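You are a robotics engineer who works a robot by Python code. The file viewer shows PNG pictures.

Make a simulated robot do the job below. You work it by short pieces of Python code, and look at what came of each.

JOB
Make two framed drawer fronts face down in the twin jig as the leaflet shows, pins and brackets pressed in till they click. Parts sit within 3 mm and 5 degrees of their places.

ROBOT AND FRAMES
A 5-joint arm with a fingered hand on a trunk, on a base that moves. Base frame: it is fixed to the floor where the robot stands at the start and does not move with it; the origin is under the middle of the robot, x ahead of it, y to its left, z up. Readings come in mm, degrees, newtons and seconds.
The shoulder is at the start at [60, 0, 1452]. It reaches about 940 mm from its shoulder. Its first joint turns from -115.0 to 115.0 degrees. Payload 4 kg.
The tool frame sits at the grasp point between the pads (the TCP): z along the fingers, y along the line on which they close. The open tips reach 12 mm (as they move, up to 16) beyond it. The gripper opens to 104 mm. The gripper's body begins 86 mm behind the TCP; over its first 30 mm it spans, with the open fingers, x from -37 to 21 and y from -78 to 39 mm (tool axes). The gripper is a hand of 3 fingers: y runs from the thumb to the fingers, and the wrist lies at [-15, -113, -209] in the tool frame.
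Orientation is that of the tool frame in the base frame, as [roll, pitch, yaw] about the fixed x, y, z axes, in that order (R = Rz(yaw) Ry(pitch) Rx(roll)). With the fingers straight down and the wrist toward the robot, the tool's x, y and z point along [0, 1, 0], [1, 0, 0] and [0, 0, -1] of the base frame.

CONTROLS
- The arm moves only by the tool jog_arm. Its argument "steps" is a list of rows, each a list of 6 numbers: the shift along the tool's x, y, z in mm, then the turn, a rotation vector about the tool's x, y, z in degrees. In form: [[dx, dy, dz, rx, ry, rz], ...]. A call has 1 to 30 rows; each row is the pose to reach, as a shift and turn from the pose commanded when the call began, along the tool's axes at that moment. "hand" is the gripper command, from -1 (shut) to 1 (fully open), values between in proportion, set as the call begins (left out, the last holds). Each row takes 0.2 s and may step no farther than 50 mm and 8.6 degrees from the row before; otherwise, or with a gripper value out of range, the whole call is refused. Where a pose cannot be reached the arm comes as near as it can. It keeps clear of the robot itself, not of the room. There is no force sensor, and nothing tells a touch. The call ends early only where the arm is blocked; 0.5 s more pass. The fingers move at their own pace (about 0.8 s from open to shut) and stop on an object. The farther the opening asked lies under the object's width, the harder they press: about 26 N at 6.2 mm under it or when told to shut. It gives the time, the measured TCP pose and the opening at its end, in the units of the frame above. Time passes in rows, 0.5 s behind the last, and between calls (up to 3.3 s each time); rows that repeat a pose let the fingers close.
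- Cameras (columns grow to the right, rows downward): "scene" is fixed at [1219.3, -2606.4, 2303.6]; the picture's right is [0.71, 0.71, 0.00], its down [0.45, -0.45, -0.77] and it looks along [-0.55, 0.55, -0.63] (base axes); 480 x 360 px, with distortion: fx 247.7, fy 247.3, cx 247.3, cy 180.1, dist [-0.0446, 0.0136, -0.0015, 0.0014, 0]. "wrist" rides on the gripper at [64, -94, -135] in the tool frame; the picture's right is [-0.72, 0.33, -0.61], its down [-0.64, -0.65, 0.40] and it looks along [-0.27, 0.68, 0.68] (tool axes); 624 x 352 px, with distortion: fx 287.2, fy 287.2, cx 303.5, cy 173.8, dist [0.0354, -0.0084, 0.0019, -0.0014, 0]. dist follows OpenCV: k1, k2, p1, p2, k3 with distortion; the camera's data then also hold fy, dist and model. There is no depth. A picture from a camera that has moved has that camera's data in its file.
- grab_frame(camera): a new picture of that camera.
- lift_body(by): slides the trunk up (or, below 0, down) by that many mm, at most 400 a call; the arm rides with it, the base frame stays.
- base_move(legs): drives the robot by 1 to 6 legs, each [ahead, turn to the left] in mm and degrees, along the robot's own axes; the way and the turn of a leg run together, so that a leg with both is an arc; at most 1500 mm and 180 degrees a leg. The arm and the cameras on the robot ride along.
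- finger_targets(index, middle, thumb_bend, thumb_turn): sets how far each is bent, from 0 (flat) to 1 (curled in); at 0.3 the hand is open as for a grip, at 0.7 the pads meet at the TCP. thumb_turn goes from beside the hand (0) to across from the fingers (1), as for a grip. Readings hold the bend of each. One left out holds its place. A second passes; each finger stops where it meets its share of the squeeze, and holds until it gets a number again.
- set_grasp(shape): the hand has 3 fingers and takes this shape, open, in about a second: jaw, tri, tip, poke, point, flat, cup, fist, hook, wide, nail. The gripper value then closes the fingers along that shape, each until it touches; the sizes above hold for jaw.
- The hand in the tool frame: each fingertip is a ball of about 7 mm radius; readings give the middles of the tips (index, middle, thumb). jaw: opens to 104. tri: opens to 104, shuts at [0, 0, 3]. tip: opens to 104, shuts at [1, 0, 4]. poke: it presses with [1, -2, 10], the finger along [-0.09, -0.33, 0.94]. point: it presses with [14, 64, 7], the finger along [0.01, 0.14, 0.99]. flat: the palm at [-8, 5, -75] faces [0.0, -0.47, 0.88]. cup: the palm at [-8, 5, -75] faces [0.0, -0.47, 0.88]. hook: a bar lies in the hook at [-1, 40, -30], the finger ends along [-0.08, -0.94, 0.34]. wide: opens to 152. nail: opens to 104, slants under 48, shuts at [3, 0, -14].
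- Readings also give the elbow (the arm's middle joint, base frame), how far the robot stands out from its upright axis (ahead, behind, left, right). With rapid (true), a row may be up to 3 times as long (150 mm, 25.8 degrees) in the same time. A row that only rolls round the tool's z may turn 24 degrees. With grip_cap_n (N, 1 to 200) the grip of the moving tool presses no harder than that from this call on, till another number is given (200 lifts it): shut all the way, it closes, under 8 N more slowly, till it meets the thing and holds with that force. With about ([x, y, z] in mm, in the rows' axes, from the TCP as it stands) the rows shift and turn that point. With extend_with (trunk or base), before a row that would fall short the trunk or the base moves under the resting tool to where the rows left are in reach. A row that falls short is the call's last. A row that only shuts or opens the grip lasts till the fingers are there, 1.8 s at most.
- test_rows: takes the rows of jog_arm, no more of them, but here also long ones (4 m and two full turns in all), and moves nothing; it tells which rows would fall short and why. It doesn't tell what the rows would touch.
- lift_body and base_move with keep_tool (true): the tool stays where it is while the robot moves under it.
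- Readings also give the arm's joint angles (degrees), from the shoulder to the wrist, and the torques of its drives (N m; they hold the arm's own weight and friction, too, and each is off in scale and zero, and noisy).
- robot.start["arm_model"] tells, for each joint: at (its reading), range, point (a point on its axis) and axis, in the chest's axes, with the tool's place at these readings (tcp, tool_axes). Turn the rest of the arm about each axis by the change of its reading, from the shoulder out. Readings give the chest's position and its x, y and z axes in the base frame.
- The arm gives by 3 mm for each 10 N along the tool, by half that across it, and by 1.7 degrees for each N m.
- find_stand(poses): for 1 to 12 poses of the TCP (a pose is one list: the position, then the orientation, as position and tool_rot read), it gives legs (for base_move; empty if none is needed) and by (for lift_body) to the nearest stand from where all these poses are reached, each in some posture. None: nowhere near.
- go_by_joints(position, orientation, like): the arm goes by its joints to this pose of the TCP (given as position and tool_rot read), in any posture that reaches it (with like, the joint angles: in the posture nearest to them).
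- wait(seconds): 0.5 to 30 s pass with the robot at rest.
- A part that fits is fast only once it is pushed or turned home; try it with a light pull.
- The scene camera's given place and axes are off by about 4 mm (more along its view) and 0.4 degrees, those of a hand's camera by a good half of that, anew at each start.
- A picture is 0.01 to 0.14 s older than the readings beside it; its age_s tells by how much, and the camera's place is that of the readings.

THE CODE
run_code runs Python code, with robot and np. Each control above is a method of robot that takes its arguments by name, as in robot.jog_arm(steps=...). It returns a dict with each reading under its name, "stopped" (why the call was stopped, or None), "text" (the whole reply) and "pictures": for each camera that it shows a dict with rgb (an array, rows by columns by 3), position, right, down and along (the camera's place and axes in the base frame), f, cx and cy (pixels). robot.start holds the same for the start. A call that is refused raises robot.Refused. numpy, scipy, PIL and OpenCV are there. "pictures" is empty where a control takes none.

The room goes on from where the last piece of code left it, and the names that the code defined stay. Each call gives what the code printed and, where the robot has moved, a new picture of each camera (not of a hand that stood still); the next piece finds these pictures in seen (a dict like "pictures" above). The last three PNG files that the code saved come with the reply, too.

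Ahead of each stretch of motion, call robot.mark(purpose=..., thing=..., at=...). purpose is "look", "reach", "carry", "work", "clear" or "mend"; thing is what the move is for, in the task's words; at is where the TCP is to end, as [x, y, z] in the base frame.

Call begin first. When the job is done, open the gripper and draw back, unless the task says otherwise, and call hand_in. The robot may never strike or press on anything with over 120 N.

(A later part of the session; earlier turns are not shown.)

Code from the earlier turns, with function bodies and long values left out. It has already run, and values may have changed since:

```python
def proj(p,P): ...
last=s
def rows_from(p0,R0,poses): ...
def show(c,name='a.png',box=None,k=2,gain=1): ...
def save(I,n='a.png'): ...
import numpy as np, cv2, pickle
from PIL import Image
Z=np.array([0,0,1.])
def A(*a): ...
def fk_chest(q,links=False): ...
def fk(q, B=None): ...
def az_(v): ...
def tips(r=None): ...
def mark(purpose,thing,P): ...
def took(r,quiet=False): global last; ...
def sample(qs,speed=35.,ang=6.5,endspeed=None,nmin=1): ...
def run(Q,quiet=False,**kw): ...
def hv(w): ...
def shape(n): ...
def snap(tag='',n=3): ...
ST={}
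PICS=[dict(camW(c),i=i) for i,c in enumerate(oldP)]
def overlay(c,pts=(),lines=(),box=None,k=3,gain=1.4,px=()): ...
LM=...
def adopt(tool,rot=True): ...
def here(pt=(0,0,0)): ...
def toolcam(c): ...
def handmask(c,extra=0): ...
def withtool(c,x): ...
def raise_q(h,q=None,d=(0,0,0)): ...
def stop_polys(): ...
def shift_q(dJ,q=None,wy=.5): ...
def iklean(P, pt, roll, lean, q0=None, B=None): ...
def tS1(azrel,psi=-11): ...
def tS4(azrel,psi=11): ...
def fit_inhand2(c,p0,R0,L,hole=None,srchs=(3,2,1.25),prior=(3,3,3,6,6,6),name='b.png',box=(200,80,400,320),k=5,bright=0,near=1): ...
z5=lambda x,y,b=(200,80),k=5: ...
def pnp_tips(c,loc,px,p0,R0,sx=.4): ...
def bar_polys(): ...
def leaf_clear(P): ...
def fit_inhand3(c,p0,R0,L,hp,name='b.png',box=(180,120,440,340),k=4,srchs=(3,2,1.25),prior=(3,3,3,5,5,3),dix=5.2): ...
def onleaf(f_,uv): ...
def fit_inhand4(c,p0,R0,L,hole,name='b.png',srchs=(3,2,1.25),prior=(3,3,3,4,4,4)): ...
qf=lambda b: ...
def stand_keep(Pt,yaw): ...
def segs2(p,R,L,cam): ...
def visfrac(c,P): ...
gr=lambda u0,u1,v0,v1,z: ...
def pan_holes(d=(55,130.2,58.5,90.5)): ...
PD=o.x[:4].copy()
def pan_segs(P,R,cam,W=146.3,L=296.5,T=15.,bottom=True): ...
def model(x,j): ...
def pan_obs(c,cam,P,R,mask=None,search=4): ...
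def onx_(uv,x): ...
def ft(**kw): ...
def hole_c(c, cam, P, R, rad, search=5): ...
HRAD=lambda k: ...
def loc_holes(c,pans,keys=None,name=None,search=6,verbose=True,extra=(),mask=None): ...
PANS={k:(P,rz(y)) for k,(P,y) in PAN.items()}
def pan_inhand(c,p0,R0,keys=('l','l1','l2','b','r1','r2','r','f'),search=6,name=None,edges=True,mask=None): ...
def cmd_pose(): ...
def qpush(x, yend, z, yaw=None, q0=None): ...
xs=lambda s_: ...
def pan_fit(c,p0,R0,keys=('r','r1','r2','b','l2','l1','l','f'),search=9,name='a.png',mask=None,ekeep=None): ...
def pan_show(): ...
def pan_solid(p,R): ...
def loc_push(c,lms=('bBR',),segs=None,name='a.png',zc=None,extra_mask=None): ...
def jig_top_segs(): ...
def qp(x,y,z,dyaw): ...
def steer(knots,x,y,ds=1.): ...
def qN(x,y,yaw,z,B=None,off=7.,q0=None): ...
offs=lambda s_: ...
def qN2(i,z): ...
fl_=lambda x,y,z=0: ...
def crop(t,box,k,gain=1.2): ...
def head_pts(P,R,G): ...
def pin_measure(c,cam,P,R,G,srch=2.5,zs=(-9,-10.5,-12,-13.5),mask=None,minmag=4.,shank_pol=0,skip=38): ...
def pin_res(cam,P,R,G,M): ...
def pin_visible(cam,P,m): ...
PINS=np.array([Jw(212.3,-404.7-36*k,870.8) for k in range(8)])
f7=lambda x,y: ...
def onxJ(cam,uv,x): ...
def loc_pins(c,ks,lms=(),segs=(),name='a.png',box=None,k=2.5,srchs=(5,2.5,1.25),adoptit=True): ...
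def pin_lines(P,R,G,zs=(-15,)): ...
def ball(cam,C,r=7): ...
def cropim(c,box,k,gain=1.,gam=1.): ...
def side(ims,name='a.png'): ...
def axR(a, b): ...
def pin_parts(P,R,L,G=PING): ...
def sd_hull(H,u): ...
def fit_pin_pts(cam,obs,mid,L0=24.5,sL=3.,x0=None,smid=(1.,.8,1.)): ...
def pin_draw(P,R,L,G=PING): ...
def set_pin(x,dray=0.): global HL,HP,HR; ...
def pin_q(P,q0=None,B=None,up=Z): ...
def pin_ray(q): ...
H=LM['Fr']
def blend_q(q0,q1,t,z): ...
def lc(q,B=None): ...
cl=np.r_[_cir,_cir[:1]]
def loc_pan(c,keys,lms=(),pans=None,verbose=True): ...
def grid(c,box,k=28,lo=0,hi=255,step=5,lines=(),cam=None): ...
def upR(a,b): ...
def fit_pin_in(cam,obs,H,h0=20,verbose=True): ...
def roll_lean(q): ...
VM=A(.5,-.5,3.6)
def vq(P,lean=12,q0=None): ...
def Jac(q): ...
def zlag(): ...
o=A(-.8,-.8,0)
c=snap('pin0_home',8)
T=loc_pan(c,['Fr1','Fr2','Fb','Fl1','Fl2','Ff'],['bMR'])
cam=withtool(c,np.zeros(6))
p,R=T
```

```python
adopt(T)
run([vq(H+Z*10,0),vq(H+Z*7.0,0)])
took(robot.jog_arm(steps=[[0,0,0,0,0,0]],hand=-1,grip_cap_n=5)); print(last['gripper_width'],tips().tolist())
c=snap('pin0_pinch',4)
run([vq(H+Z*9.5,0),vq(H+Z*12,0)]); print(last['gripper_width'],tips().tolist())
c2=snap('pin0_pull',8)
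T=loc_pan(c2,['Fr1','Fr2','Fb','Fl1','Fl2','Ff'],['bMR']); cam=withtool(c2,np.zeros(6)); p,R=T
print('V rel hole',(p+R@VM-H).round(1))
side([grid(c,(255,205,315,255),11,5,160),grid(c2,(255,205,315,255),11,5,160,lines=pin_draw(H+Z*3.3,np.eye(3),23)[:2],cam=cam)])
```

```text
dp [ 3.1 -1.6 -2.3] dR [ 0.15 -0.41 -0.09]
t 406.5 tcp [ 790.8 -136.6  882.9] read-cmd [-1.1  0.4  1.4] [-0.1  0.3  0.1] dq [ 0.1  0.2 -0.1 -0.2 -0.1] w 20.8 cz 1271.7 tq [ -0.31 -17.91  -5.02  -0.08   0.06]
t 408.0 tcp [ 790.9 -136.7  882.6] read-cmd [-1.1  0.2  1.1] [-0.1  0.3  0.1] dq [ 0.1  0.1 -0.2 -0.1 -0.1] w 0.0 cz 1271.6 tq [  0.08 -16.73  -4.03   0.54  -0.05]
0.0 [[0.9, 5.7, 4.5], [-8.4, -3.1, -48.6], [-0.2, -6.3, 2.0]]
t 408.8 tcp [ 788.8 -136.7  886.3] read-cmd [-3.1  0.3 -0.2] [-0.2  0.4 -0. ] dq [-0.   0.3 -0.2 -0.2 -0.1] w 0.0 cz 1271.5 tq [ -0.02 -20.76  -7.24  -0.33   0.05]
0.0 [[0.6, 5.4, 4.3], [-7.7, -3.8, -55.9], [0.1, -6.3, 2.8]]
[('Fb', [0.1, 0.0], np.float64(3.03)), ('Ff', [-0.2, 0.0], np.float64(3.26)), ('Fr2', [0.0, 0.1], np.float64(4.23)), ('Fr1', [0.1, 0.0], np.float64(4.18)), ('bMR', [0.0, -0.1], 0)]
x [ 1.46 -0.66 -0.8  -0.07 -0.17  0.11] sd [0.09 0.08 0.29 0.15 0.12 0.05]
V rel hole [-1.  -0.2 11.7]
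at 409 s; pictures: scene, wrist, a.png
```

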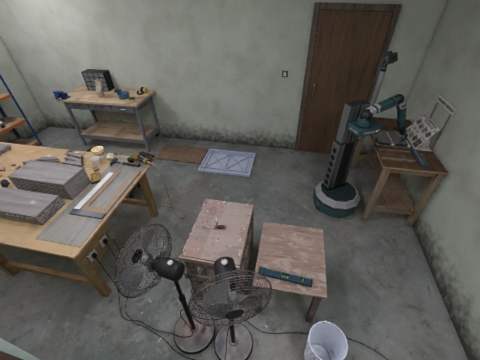

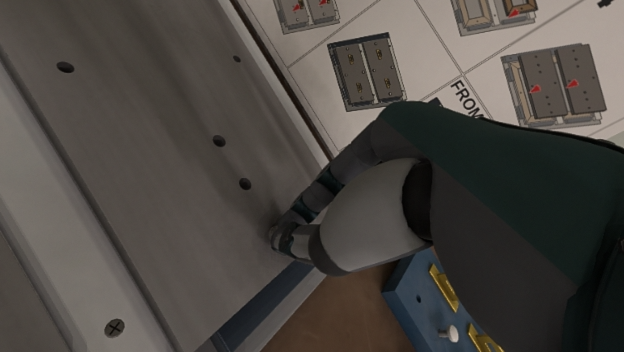

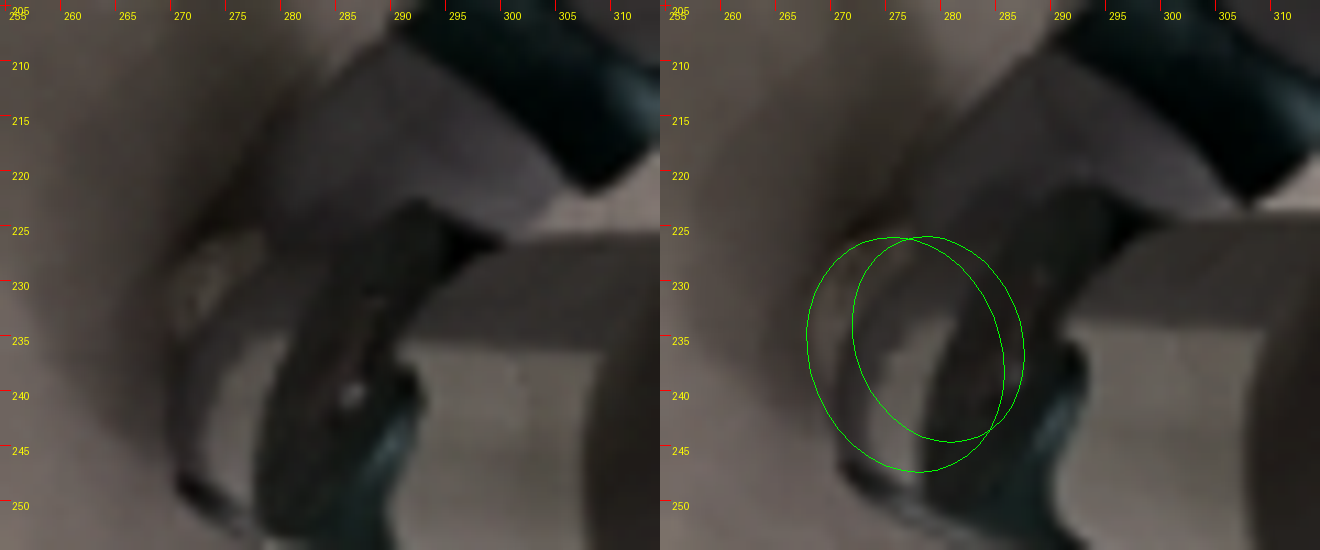

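```python
adopt(T)
run([vq(H+Z*21,0)],hand=hv(21),grip_cap_n=200)
shape('nail'); print(last['gripper_width'],tips().tolist())
run([vq(H+Z*16,0)],hand=hv(24)); print(last['gripper_width'],tips().tolist(),last['bend'])
c=snap('nail_open',6); show(c,'a.png',(200,130,400,330),5,1.5)
```

```text
dp [ 2.1 -1.7 -2.7] dR [-0.01 -0.31  0.01]
t 409.5 tcp [ 790.3 -135.4  895.9] read-cmd [-1.7  1.6  0.4] [-0.   0.3  0.1] dq [ 0.1  0.2 -0.2 -0.  -0.2] w 15.3 cz 1271.6 tq [  0.22 -19.45  -7.26  -0.35   0.02]
t 410.4 tcp [ 790.7 -135.6  895.5] read-cmd [-1.3  1.4  0. ] [-0.2  0.4  0.2] dq [ 0.1  0.3 -0.3  0.1 -0.3] w 95.3 cz 1271.6 tq [ -0.14 -20.04  -6.8   -0.44   0.07]
95.3 [[0.5, 55.2, 3.1], [-9.3, -4.2, -46.8], [1.1, -58.9, 2.0]]
t 411.1 tcp [ 790.4 -137.6  891.1] read-cmd [-1.5 -0.6  0.6] [-0.2  0.4  0.2] dq [ 0.1  0.3 -0.4  0.2 -0.2] w 59.6 cz 1271.6 tq [ -0.06 -20.31  -6.53  -0.49   0.07]
59.6 [[1.5, 33.1, -6.8], [-9.3, -4.2, -46.8], [1.5, -38.5, -3.4]] [0.54, 0.93, 0.39, 1.0]
at 411 s; pictures: scene, wrist, a.png
```

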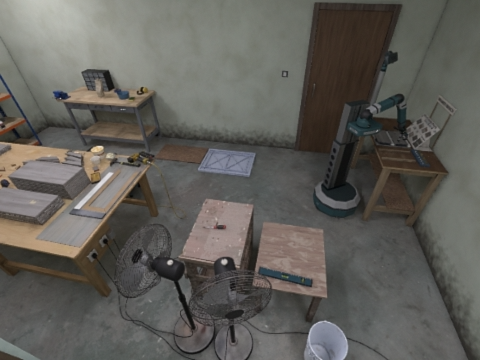

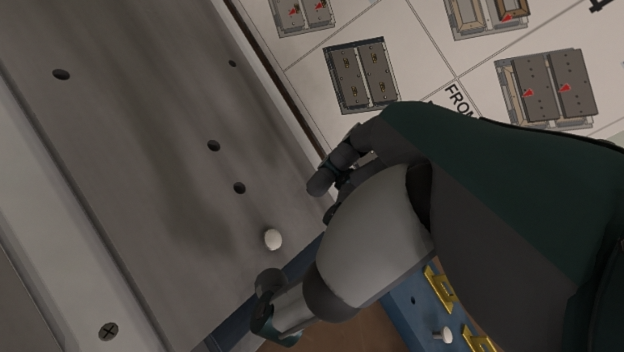

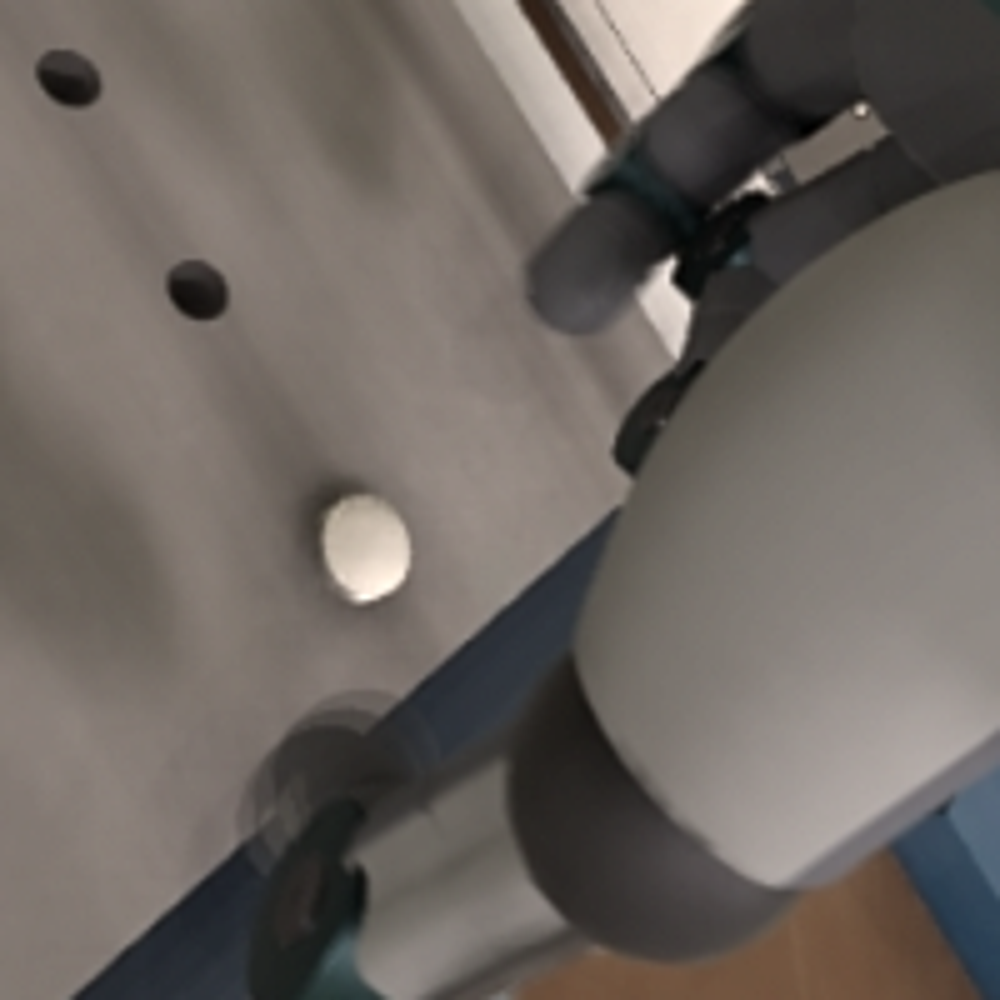

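```python
run([vq(H+Z*12,0),vq(H+Z*8,0)]); print(last['gripper_width'],tips().tolist(),last['bend'])
c=snap('nail_open2',6)
T=loc_pan(c,['Fr1','Fr2','Fb','Fl1','Fl2','Ff'],['bMR']); cam=withtool(c,np.zeros(6)); p,R=T
print([(p+R@t-H).round(1) for t in tips()[[0,2]]])
grid(c,(235,180,345,290),9,5,170,step=10,lines=pin_draw(H+Z*3.3,np.eye(3),23)[:2],cam=cam).save('a.png')
```

```text
t 412.7 tcp [ 789.8 -137.   883.5] read-cmd [-2.1 -0.   1. ] [-0.2  0.4  0.2] dq [ 0.1  0.2 -0.3  0.2 -0.2] w 22.8 cz 1271.6 tq [ -0.06 -20.64  -6.38  -0.51   0.07]
22.8 [[1.8, 18.9, -14.5], [-9.3, -4.2, -46.8], [1.6, -19.3, -14.9]] [0.72, 0.93, 0.5, 1.0]
[('Fb', [0.1, 0.0], np.float64(3.08)), ('Ff', [-0.0, 0.0], np.float64(3.27)), ('Fr2', [0.0, 0.1], np.float64(4.24)), ('Fr1', [-0.0, -0.1], np.float64(4.17))]
x [ 1.97 -0.11  0.08 -0.07 -0.15 -0.06] sd [0.23 0.11 0.36 0.17 0.14 0.1 ]
[array([17.3,  9.7, 27.5]), array([-17.2,  -6.7,  28. ])]
at 413 s; pictures: scene, wrist, a.png
```

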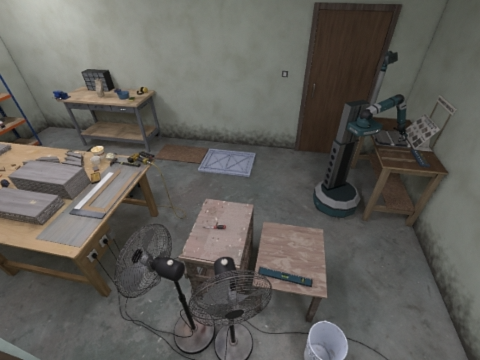

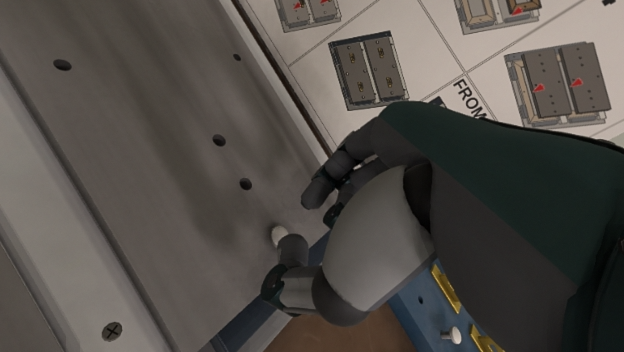

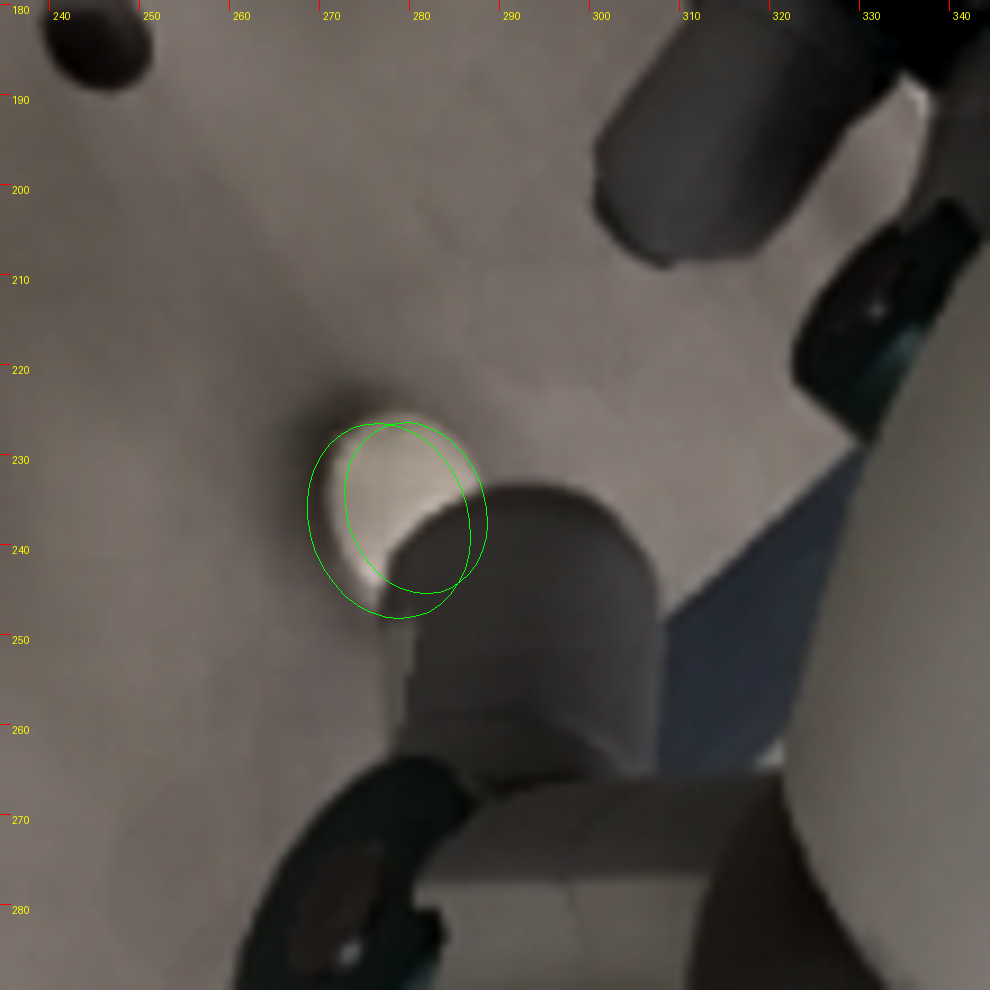

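```python
adopt(T)
NM=A(2.,-.2,-14.7)
def nq(P,lean=0,q0=None): return iklean(P,NM,0,lean,q0)
run([nq(H+Z*18),nq(H+Z*11),nq(H+Z*7.5)]); print(last['gripper_width'],tips().tolist())
c=snap('nail_down',4)
took(robot.jog_arm(steps=[[0,0,0,0,0,0]],hand=-1,grip_cap_n=5)); print(last['gripper_width'],tips().tolist())
c2=snap('nail_pinch',6)
T=loc_pan(c2,['Fr1','Fr2','Fb','Fl1','Fl2','Ff'],['bMR']); cam=withtool(c2,np.zeros(6)); p,R=T
print([(p+R@t-H).round(1) for t in tips()[[0,2]]])
side([grid(c,(265,180,345,280),8,5,150,step=10),grid(c2,(265,180,345,280),8,5,150,step=10,lines=pin_draw(H+Z*3.3,np.eye(3),23)[:2],cam=cam)])
```

```text
dp [ 2.4 -1.5 -1.2] dR [-0.22 -0.23  0.12]
t 413.8 tcp [ 791.2 -138.4  863.5] read-cmd [-1.1  0.1 -0.2] [ 0.1  0.4 -0.2] dq [-0.   0.2 -0.4  0.2  0.1] w 23.0 cz 1271.6 tq [ -0.42 -19.11  -5.46  -0.11   0.09]
23.0 [[1.8, 18.9, -14.5], [-9.3, -4.2, -46.8], [1.6, -19.3, -14.9]]
t 414.5 tcp [ 791.1 -138.1  863.7] read-cmd [-1.3  0.4  0. ] [ 0.3  0.3 -0.2] dq [-0.   0.1 -0.3  0.   0.1] w 12.5 cz 1271.6 tq [ -0.12 -17.74  -4.71   0.12  -0.01]
12.5 [[3.3, 11.7, -14.5], [-9.3, -4.2, -46.8], [3.1, -13.8, -14.9]]
[('Fb', [0.2, 0.1], np.float64(3.11)), ('Ff', [-0.3, 0.0], np.float64(3.28)), ('Fr2', [0.1, 0.1], np.float64(4.22)), ('Fr1', [0.0, 0.1], np.float64(4.2)), ('bMR', [0.0, -0.2], 0)]
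x [ 1.4   0.51 -0.45 -0.01 -0.19  0.08] sd [0.08 0.06 0.26 0.13 0.1  0.04]
[array([10.4,  6.6,  7.6]), array([-12.7,  -4.1,   8. ])]
at 414 s; pictures: scene, wrist, a.png
```

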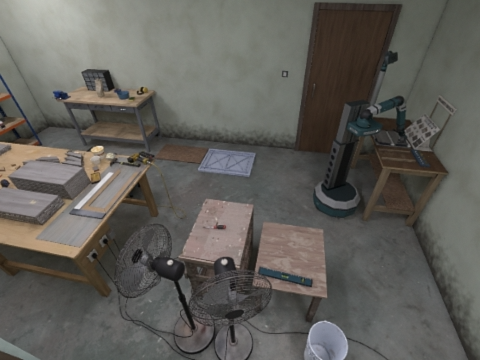

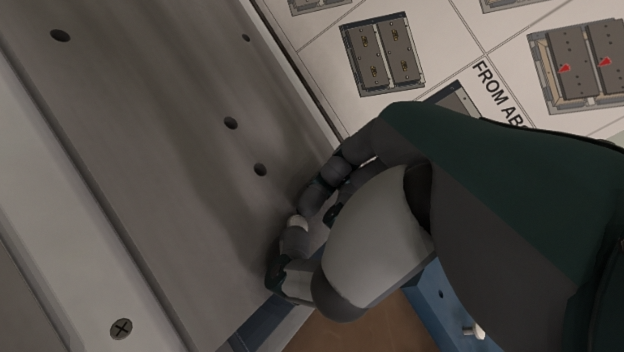

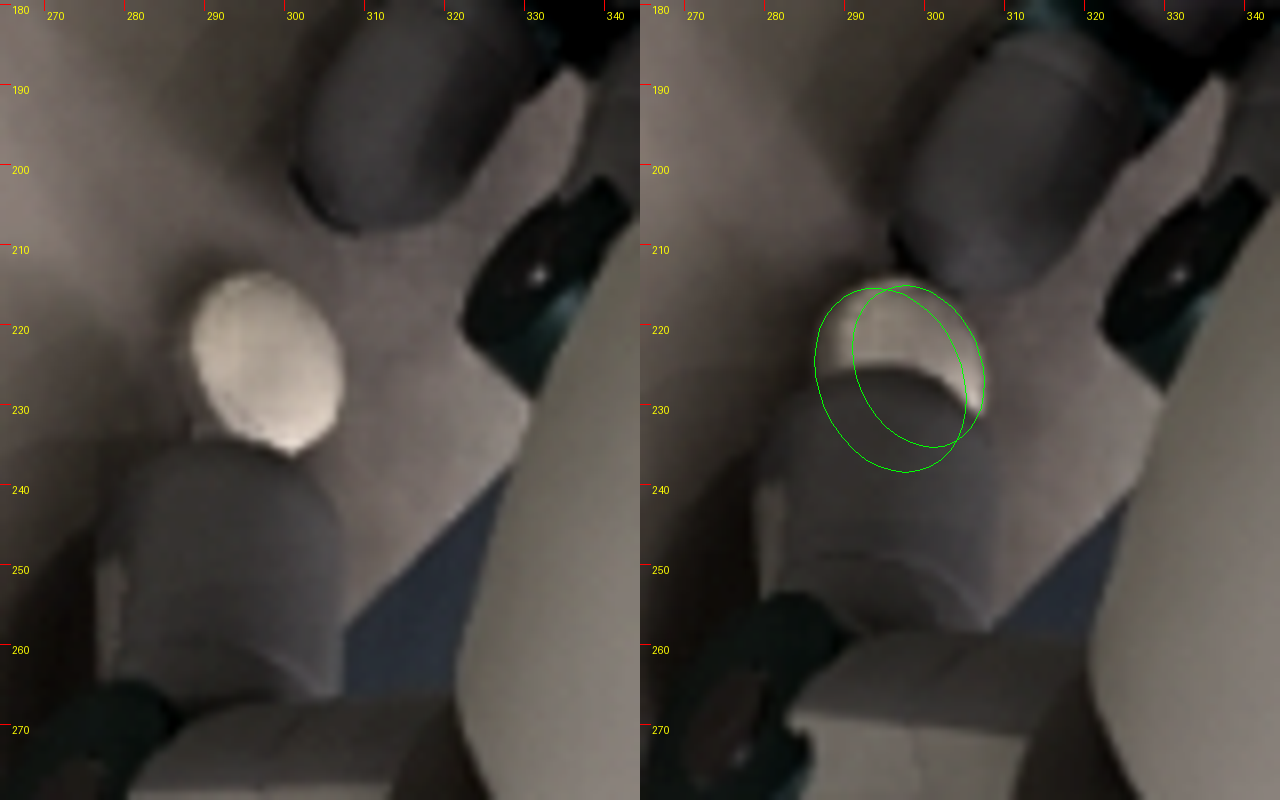

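```python
run([nq(H+Z*9.5),nq(H+Z*11.5)]); print(last['gripper_width'],tips().tolist())
c2=snap('nail_pull',6)
T=loc_pan(c2,['Fr1','Fr2','Fb','Fl1','Fl2','Ff'],['bMR']); cam=withtool(c2,np.zeros(6)); p,R=T
print([(p+R@t-H).round(1) for t in tips()[[0,2]]])
side([grid(PICS[-2],(265,180,345,280),8,5,150,step=10),grid(c2,(265,180,345,280),8,5,150,step=10,lines=pin_draw(H+Z*3.3,np.eye(3),23)[:2],cam=cam)])
```

```text
t 415.4 tcp [ 791.2 -138.3  865.1] read-cmd [-1.1  0.1 -2.6] [ 0.1  0.4 -0.1] dq [-0.   0.4 -0.5  0.2  0. ] w 7.0 cz 1271.5 tq [ -0.08 -21.26  -5.99  -0.2    0.06]
7.0 [[3.0, 9.8, -13.2], [-9.2, -3.7, -51.9], [2.9, -13.0, -15.0]]
[('Fb', [0.2, 0.1], np.float64(3.08)), ('Ff', [-0.2, 0.0], np.float64(3.28)), ('Fr2', [0.1, 0.1], np.float64(4.23)), ('Fr1', [0.0, 0.0], np.float64(4.23)), ('bMR', [0.0, -0.1], 0)]
x [ 1.12  0.04 -0.31  0.04 -0.18 -0.06] sd [0.08 0.06 0.25 0.13 0.1  0.04]
[array([9.1, 5.3, 7.7]), array([-11.6,  -4.3,   9.5])]
at 415 s; pictures: scene, wrist, a.png
```

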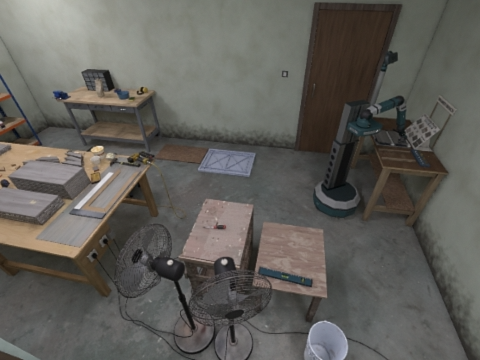

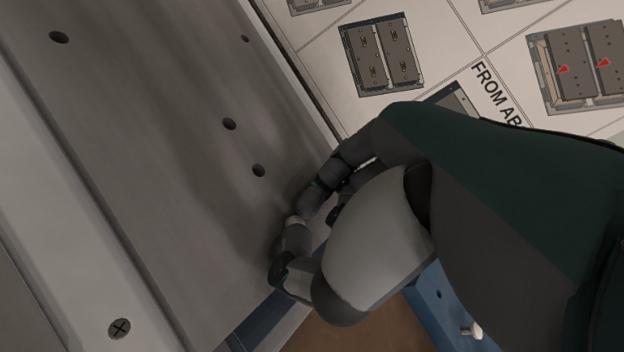

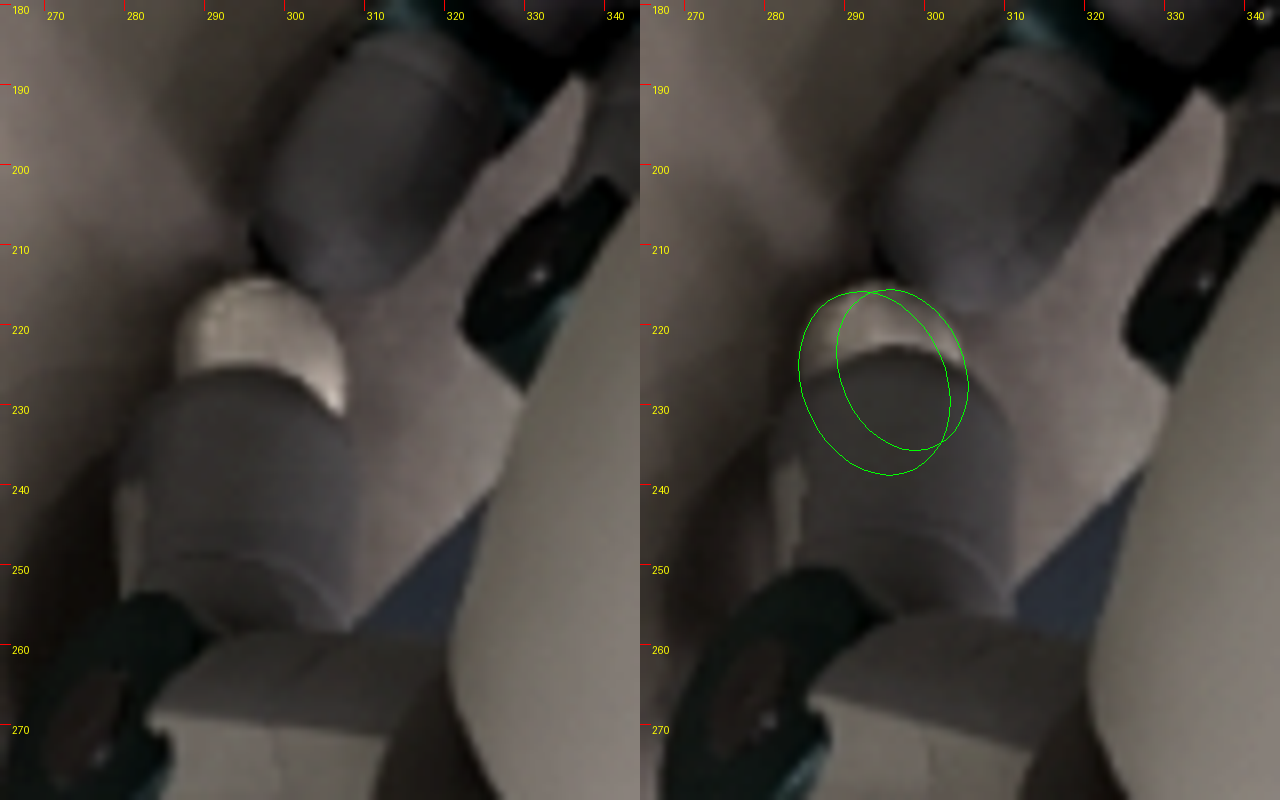

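```python
cp=PICS[-2]; ct=toolcam(cp)
lines=[]
for ln in (0,8,16):
    R=axR(ln,0); Pn=A(2.8,-1,-14.7)-R[:,2]*4.3
    lines+=pin_draw(Pn,R,23)[2:3]
    print(ln,proj(ct,Pn-R[:,2]*23))
grid(cp,(255,195,325,265),12,5,150,step=10,lines=lines,cam=ct).save('a.png')
PH=pan_holes(PD); print(PH if isinstance(PH,dict) else type(PH))
HOLE={}
for n in 'FN':
    P_,R_=PANS[n]
    for k,h in (PH.items() if isinstance(PH,dict) else PH): HOLE[n+k]=P_+R_@np.array(h,float)
for ln in (0,8):
    print('lean',ln)
    for k in ['Fb','Ff','Fl','Nr','Nb','Nf','Nl']:
        q=nq(HOLE[k]+Z*20,ln); print(k,HOLE[k].round(0),q.round(0),round(az_(fk(q)[1][:,1])))
    for j in (1,4,7):
        q=nq(PINS[j]+Z*4,ln); print(j,q.round(0),round(az_(fk(q)[1][:,1])))
```

```text
0 [[275.39 235.07]]
8 [[271.01 231.34]]
16 [[267.13 227.39]]
{'b': array([55.17,  0.  ,  0.  ]), 'f': array([-55.17,   0.  ,   0.  ]), 'l': array([  0.  , 130.34,   0.  ]), 'r': array([   0.  , -130.34,    0.  ]), 'l1': array([ 0.  , 91.11,  0.  ]), 'l2': array([ 0.  , 59.07,  0.  ]), 'r2': array([  0.  , -59.07,   0.  ]), 'r1': array([  0.  , -91.11,   0.  ])}
lean 0
Fb [844.  -5. 871.] [-90.  74.  65.   4.   1.] 33
Ff [734.  -8. 871.] [-95.  64.  91. -11.   1.] 38
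Fl [786. 124. 871.] [-101.   81.   49.   12.    1.] 43
Nr [ 615. -140.  871.] [-91.  54. 126. -37.   1.] 34
Nb [667.  -9. 871.] [-99.  60. 102. -19.   1.] 42
Nf [557. -11. 871.] [-108.   56.  117.  -30.    1.] 50
Nl [610. 120. 871.] [-112.   65.   88.  -10.    1.] 54
1 [-65.  69.  80.  -6.   0.] 8
4 [-56.  69.  82.  -7.   0.] -2
7 [-46.  70.  79.  -5.   0.] -11
lean 8
Fb [844.  -5. 871.] [-90.  74.  65.   3. -13.] 44
Ff [734.  -8. 871.] [-96.  64.  91. -12. -13.] 49
Fl [786. 124. 871.] [-101.   81.   49.   12.  -13.] 54
Nr [ 615. -140.  871.] [-92.  54. 126. -38. -13.] 45
Nb [667.  -9. 871.] [-100.   60.  102.  -20.  -13.] 53
Nf [557. -11. 871.] [-108.   56.  117.  -31.  -13.] 62
iklean short [ 0.34 -0.24 -0.   -1.69 -0.23]
Nl [610. 120. 871.] [-112.   65.   88.  -10.  -10.] 63
1 [-66.  69.  80.  -7. -13.] 19
4 [-56.  69.  82.  -8. -13.] 9
7 [-47.  70.  79.  -6. -13.] 0
at 415 s; pictures: a.png
```

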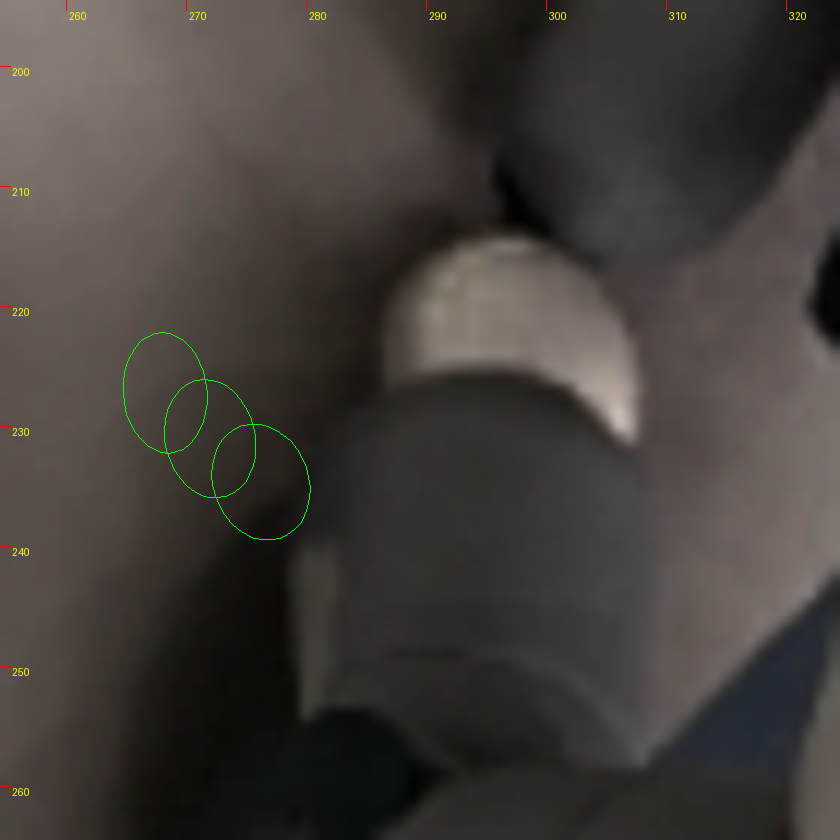

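```python
for k in ['Fb','Ff','Fl','Nr','Nb','Nf','Nl']:
    q1=nq(HOLE[k]+Z*45); q2=nq(HOLE[k]-Z*3); q0=nq(H+Z*45)
    Q=[q0]+[q0+(q1-q0)*t for t in np.linspace(0,1,14)[1:]]+[(q1+q2)/2,q2]
    r=robot.test_rows(steps=rows_from(*fk_chest(ST['q']),[fk_chest(q) for q in Q])); print(k,r['text'][:260].replace('\n',' | '))
```

```text
Fb every row is in reach | fingertips at the last pose, as now bent (base frame): [[705.0, 475.0, 865.0], [710.0, 458.0, 904.0], [696.0, 454.0, 867.0]]
Ff every row is in reach | fingertips at the last pose, as now bent (base frame): [[613.0, 412.0, 865.0], [621.0, 395.0, 904.0], [606.0, 390.0, 867.0]]
Fl every row is in reach | fingertips at the last pose, as now bent (base frame): [[583.0, 551.0, 865.0], [592.0, 534.0, 904.0], [578.0, 528.0, 867.0]]
Nr every row is in reach | fingertips at the last pose, as now bent (base frame): [[589.0, 236.0, 865.0], [595.0, 218.0, 904.0], [581.0, 214.0, 867.0]]
Nb every row is in reach | fingertips at the last pose, as now bent (base frame): [[558.0, 374.0, 865.0], [567.0, 358.0, 904.0], [553.0, 352.0, 867.0]]
Nf every row is in reach | fingertips at the last pose, as now bent (base frame): [[467.0, 311.0, 865.0], [477.0, 296.0, 904.0], [464.0, 288.0, 867.0]]
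Nl every row is in reach | fingertips at the last pose, as now bent (base frame): [[436.0, 450.0, 865.0], [448.0, 435.0, 904.0], [435.0, 427.0, 867.0]]
at 415 s; pictures: scene, wrist
```

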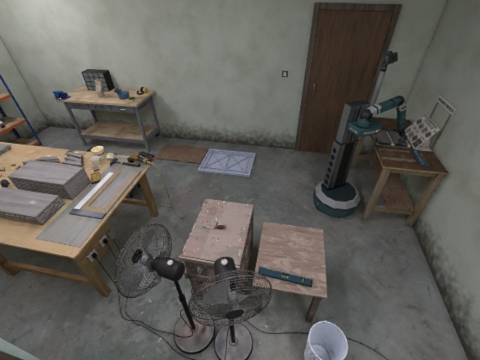

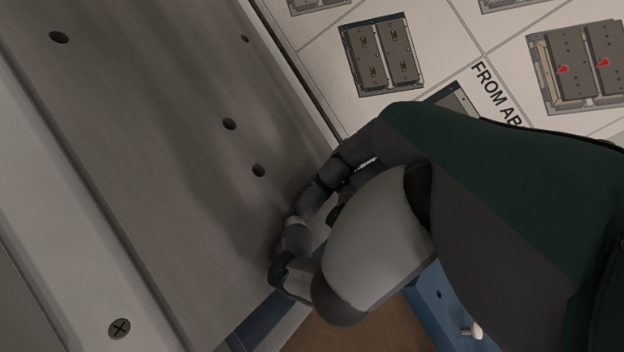

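```python
adopt(T)
NG=A(3.0,-.9,-14.7)   # middle of the tips when they hold a head
def gq(P,q0=None,lean=0): return iklean(P,NG,0,lean,q0)
NAILPTS=np.array([(2,20,-6),(10,45,-25),(-10,45,-25),(15,62,-55),(-28,55,-60),(24,50,-90),(-37,39,-86),(21,39,-86),(-37,39,-120),(21,39,-120),(64,-94,-135),(90,-94,-135),(-37,-78,-86),(21,-78,-86)],float)
def lc(q,B=None):
    p,R=fk(q,B); return round(leaf_clear(p+NAILPTS@R.T))
def let_go(H,thing='pin'):
    mark('clear',thing,H+Z*15)
    run([nq(H+Z*9.3),nq(H+Z*10),nq(H+Z*17),nq(H+Z*29)],hand=hv(24),grip_cap_n=200)
def arc(q1,zmid,pt,n=5,q0=None):
    q0=ST['q'] if q0 is None else q0; z0=(fk(q0)[0]+fk(q0)[1]@pt)[2]; z1=(fk(q1)[0]+fk(q1)[1]@pt)[2]; out=[]
    for t in np.linspace(0,1,n+2)[1:-1]:
        q=q0+(q1-q0)*t; p,R=fk(q); zl=z0+(z1-z0)*t; z=zl+(zmid-(z0+z1)/2)*np.sin(np.pi*t)**.7
        out.append(raise_q(z-(p+R@pt)[2],q))
    return out+[q1]
def over_pin(k,h=30):
    G=PINS[k]+Z*4.3; mark('reach','pin',G-Z*14.7)
    q1=gq(G+Z*h); Q=sample(arc(q1,915,NG),34,6,14); cl_=min(lc(q) for q in Q); print(len(Q),'rows, leaflet',cl_); assert cl_>20
    run(Q); return snap('over pin%d'%k,6)
let_go(H); c=snap('pin0_done',6)
c=over_pin(1); show(c,'a.png',None,2,1.3); print(last['gripper_width'],tips().tolist())
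```

```text
dp [ 2.7 -1.2 -3.5] dR [-0.01 -0.06 -0.06]
t 416.6 tcp [ 790.2 -139.8  886.3] read-cmd [-2.1 -1.4  1.1] [ 0.1  0.  -0.1] dq [ 0.   0.2 -0.1 -0.2  0.1] w 24.6 cz 1271.6 tq [ -0.08 -19.55  -7.07  -0.32   0.06]
8 rows, leaflet 35
t 418.7 tcp [ 903.2 -299.9  890.5] read-cmd [-2.3 -0.6  0.1] [-0.1  0.4 -0.2] dq [ 0.   0.4 -0.4  0.4  0.2] w 24.6 cz 1271.6 tq [  0.22 -22.19  -7.6   -0.53  -0.01]
24.6 [[1.5, 19.9, -14.2], [-9.0, -3.5, -47.0], [3.0, -19.7, -14.8]]
at 419 s; pictures: scene, wrist, a.png
```

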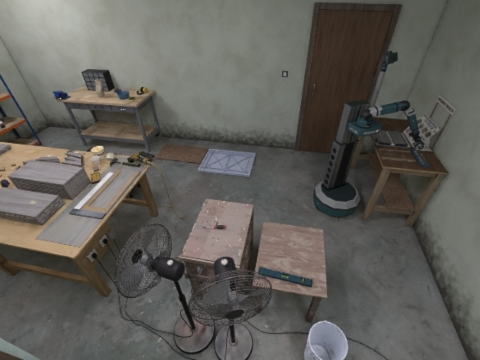

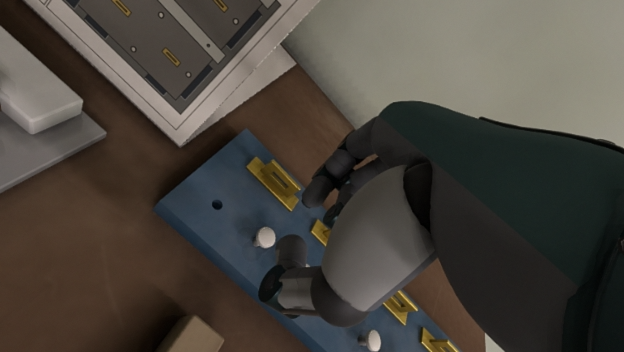

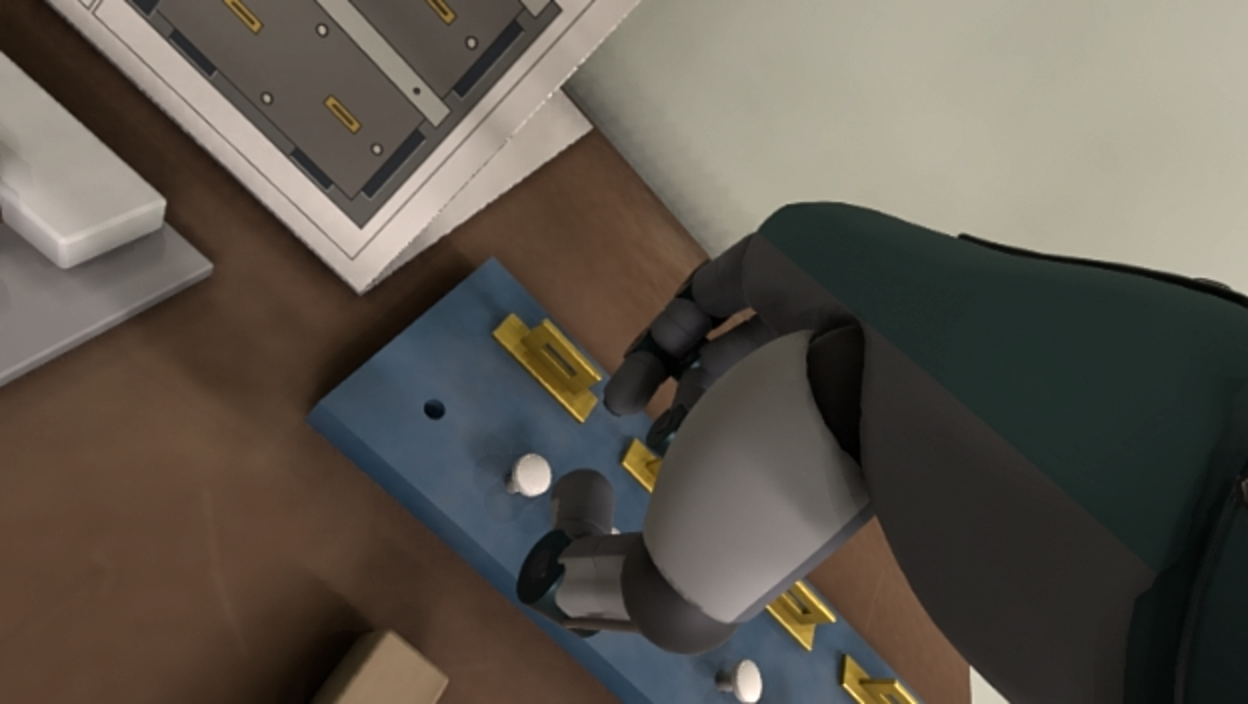

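```python
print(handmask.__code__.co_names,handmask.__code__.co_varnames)
for j in range(8): LM['T%d'%j]=A(PINS[j][0],PINS[j][1],856.)
c['tool']=fk(ST['q']); cam=withtool(c,np.zeros(6)); m=handmask(c,0)
o=overlay(cam,lines=sum([pin_draw(PINS[j],np.eye(3),23)[:1] for j in (1,2,3,4)],[])+[LM['T0']+cl*3.5],box=(150,150,450,352),k=4,gain=1.2); save(o,'a.png')
Image.fromarray((c['rgb']*(1-.6*m[...,None])).astype(np.uint8)).save('b.png')
loc_pins(c,[1,4],lms=['T0'],name='c.png',box=(150,150,450,352),k=4,adoptit=False)
```

```text
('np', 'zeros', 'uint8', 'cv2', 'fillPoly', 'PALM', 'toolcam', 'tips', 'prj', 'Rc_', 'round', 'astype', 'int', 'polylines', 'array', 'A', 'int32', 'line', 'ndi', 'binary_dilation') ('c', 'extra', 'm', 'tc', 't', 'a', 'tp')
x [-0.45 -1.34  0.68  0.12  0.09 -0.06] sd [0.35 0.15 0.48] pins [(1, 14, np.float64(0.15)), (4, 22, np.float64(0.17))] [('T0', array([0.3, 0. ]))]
at 419 s; pictures: a.png, b.png, c.png
```

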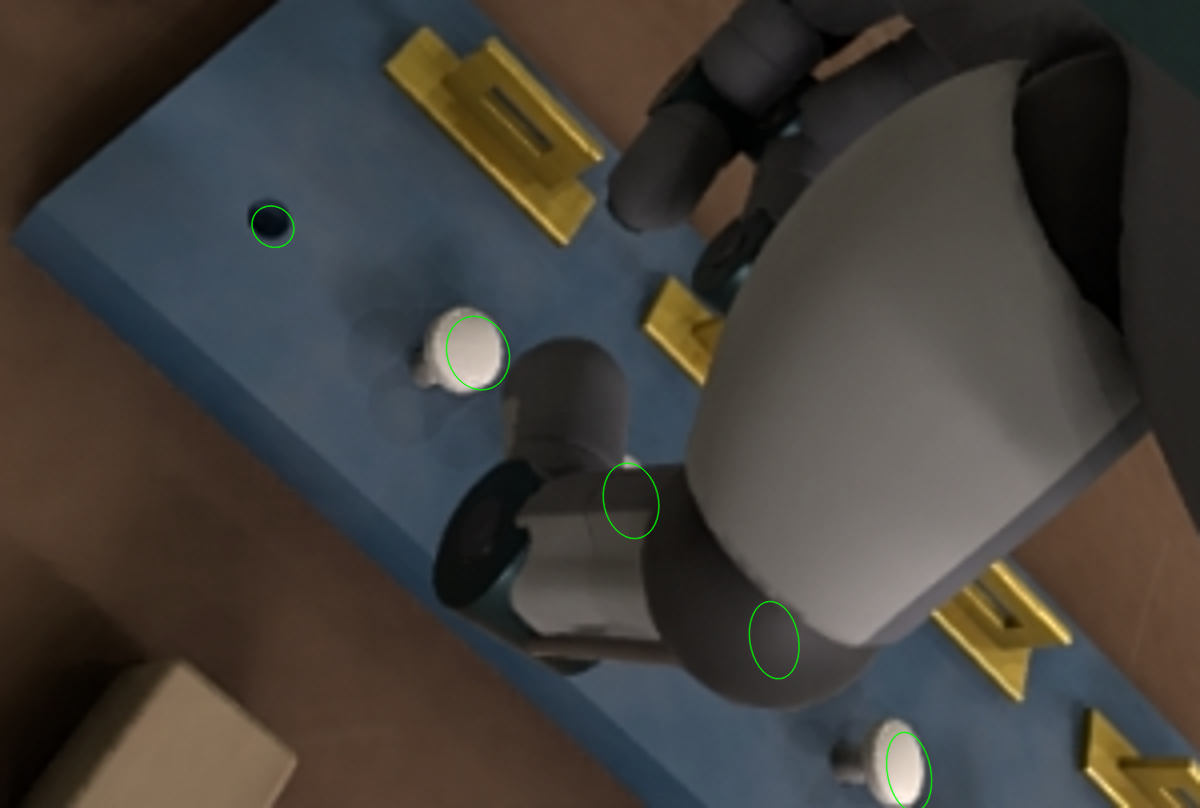

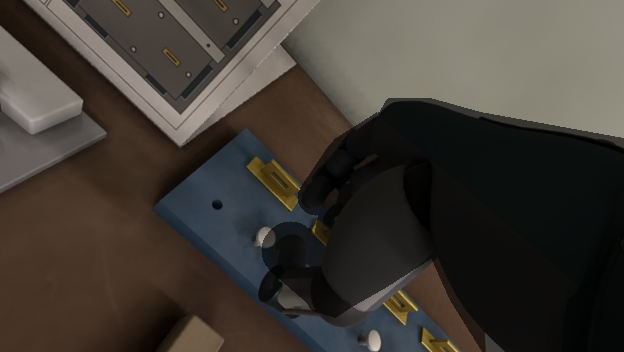

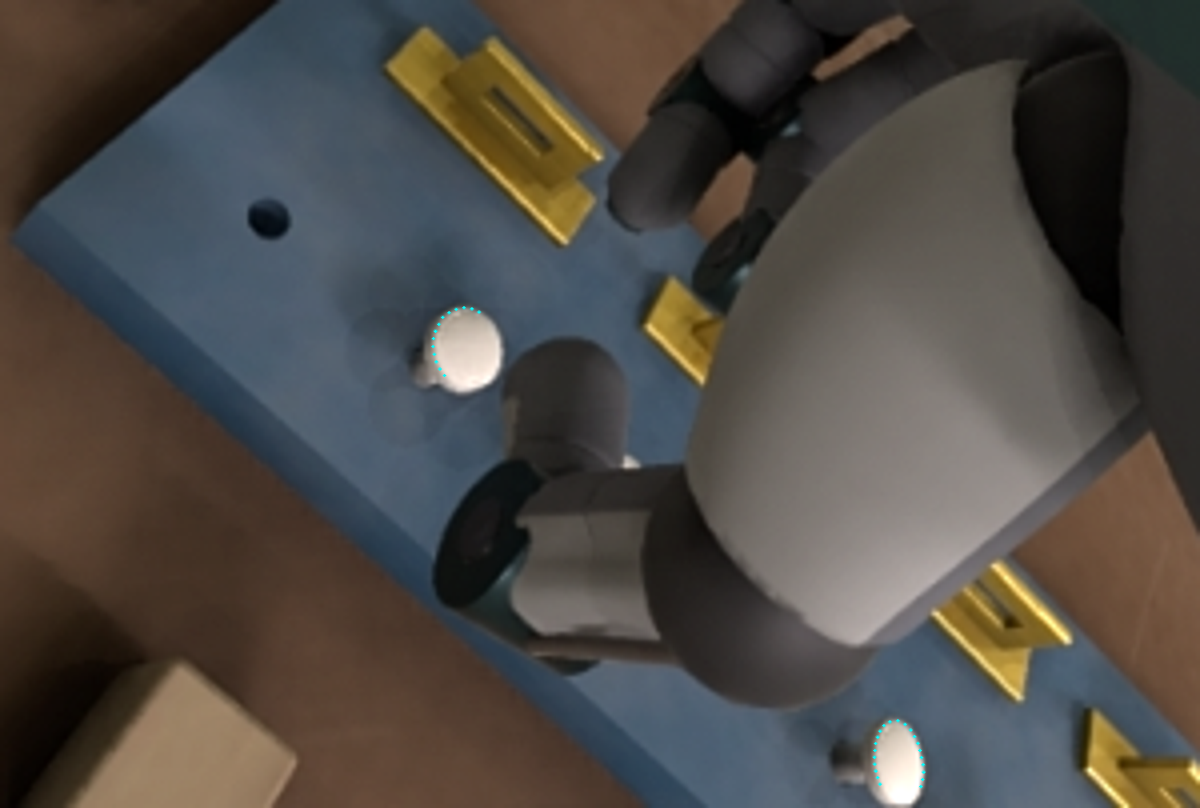

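```python
adopt(c['tool'])
def down_pin(k):
    G=PINS[k]+Z*4.3
    run([gq(G+Z*17),gq(G+Z*6),gq(G)])
    c=snap('at pin%d'%k,6)
    return c
def check_pin(c,k):
    loc_pins(c,[j for j in range(k,8)],lms=['T%d'%j for j in range(k)],name=None,adoptit=False)
    p,R=c['tool']; cam=withtool(c,np.zeros(6)); e=R.T@(PINS[k]-p)-(NG+A(0,0,4.3)); print('head off its place in the tool',e.round(1)); 
    return cam,e
c=down_pin(1); cam,e=check_pin(c,1)
grid(c,(255,185,345,265),12,5,220,step=10,lines=pin_draw(PINS[1],np.eye(3),23)[:2],cam=cam).save('a.png')
```

```text
dp [ 2.2 -2.6 -2.9] dR [ 0.11  0.02 -0.12]
t 419.6 tcp [ 904.  -296.7  860.6] read-cmd [-1.5  2.6  0.2] [-0.1 -0.2  0. ] dq [ 0.   0.3 -0.2 -0.2  0.1] w 24.7 cz 1271.6 tq [  0.09 -22.26  -7.46  -0.51   0.12]
x [ 0.03  1.1   0.8  -0.39  0.06 -0.03] sd [0.38 0.25 0.54] pins [(1, 11, np.float64(0.74)), (2, 0, None), (3, 14, np.float64(0.31))] [('T0', array([-0. , -0.8]))]
head off its place in the tool [-1.2 -0.2  0.8]
at 420 s; pictures: scene, wrist, a.png
```

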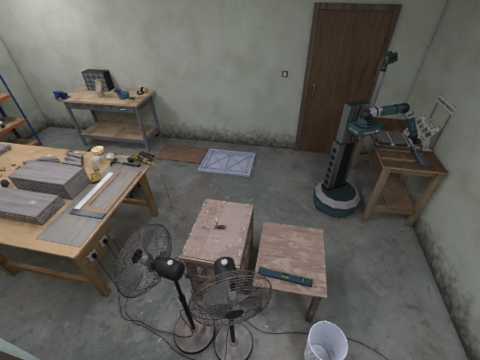

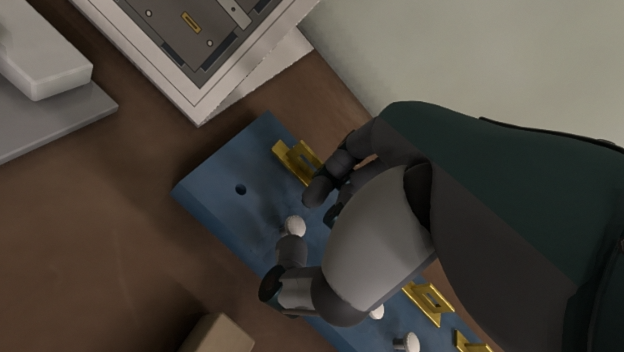

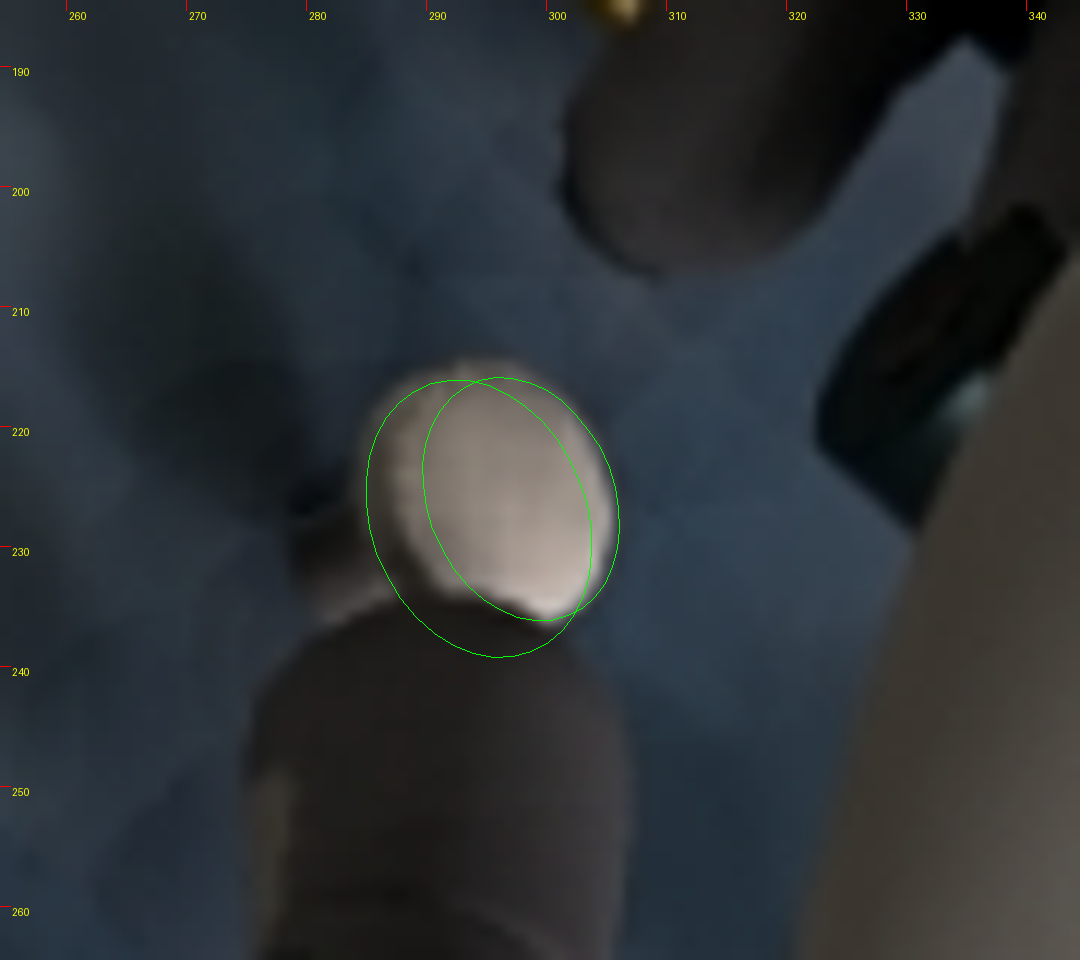

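```python
def close_lift(k,dz,hole):
    G=here(NG)
    run([gq(G-Z*dz)]*2,hand=-1,grip_cap_n=6); print(last['gripper_width'],tips().tolist())
    c1=snap('pin%d closed'%k,4)
    mark('carry','pin',HOLE[hole]+Z*3)
    return c1
c1=close_lift(1,1.3,'Fb')
grid(c1,(255,185,345,265),12,5,200,step=10).save('a.png')
```

```text
t 420.5 tcp [ 904.  -298.3  857.9] read-cmd [-1.5  1.  -1.2] [-0.1 -0.2 -0.1] dq [ 0.   0.3 -0.2 -0.3  0.1] w 10.3 cz 1271.6 tq [  0.1  -22.55  -7.46  -0.43   0.04]
10.3 [[3.2, 10.2, -13.1], [-9.0, -3.5, -47.0], [2.6, -14.5, -15.7]]
at 420 s; pictures: scene, wrist, a.png
```

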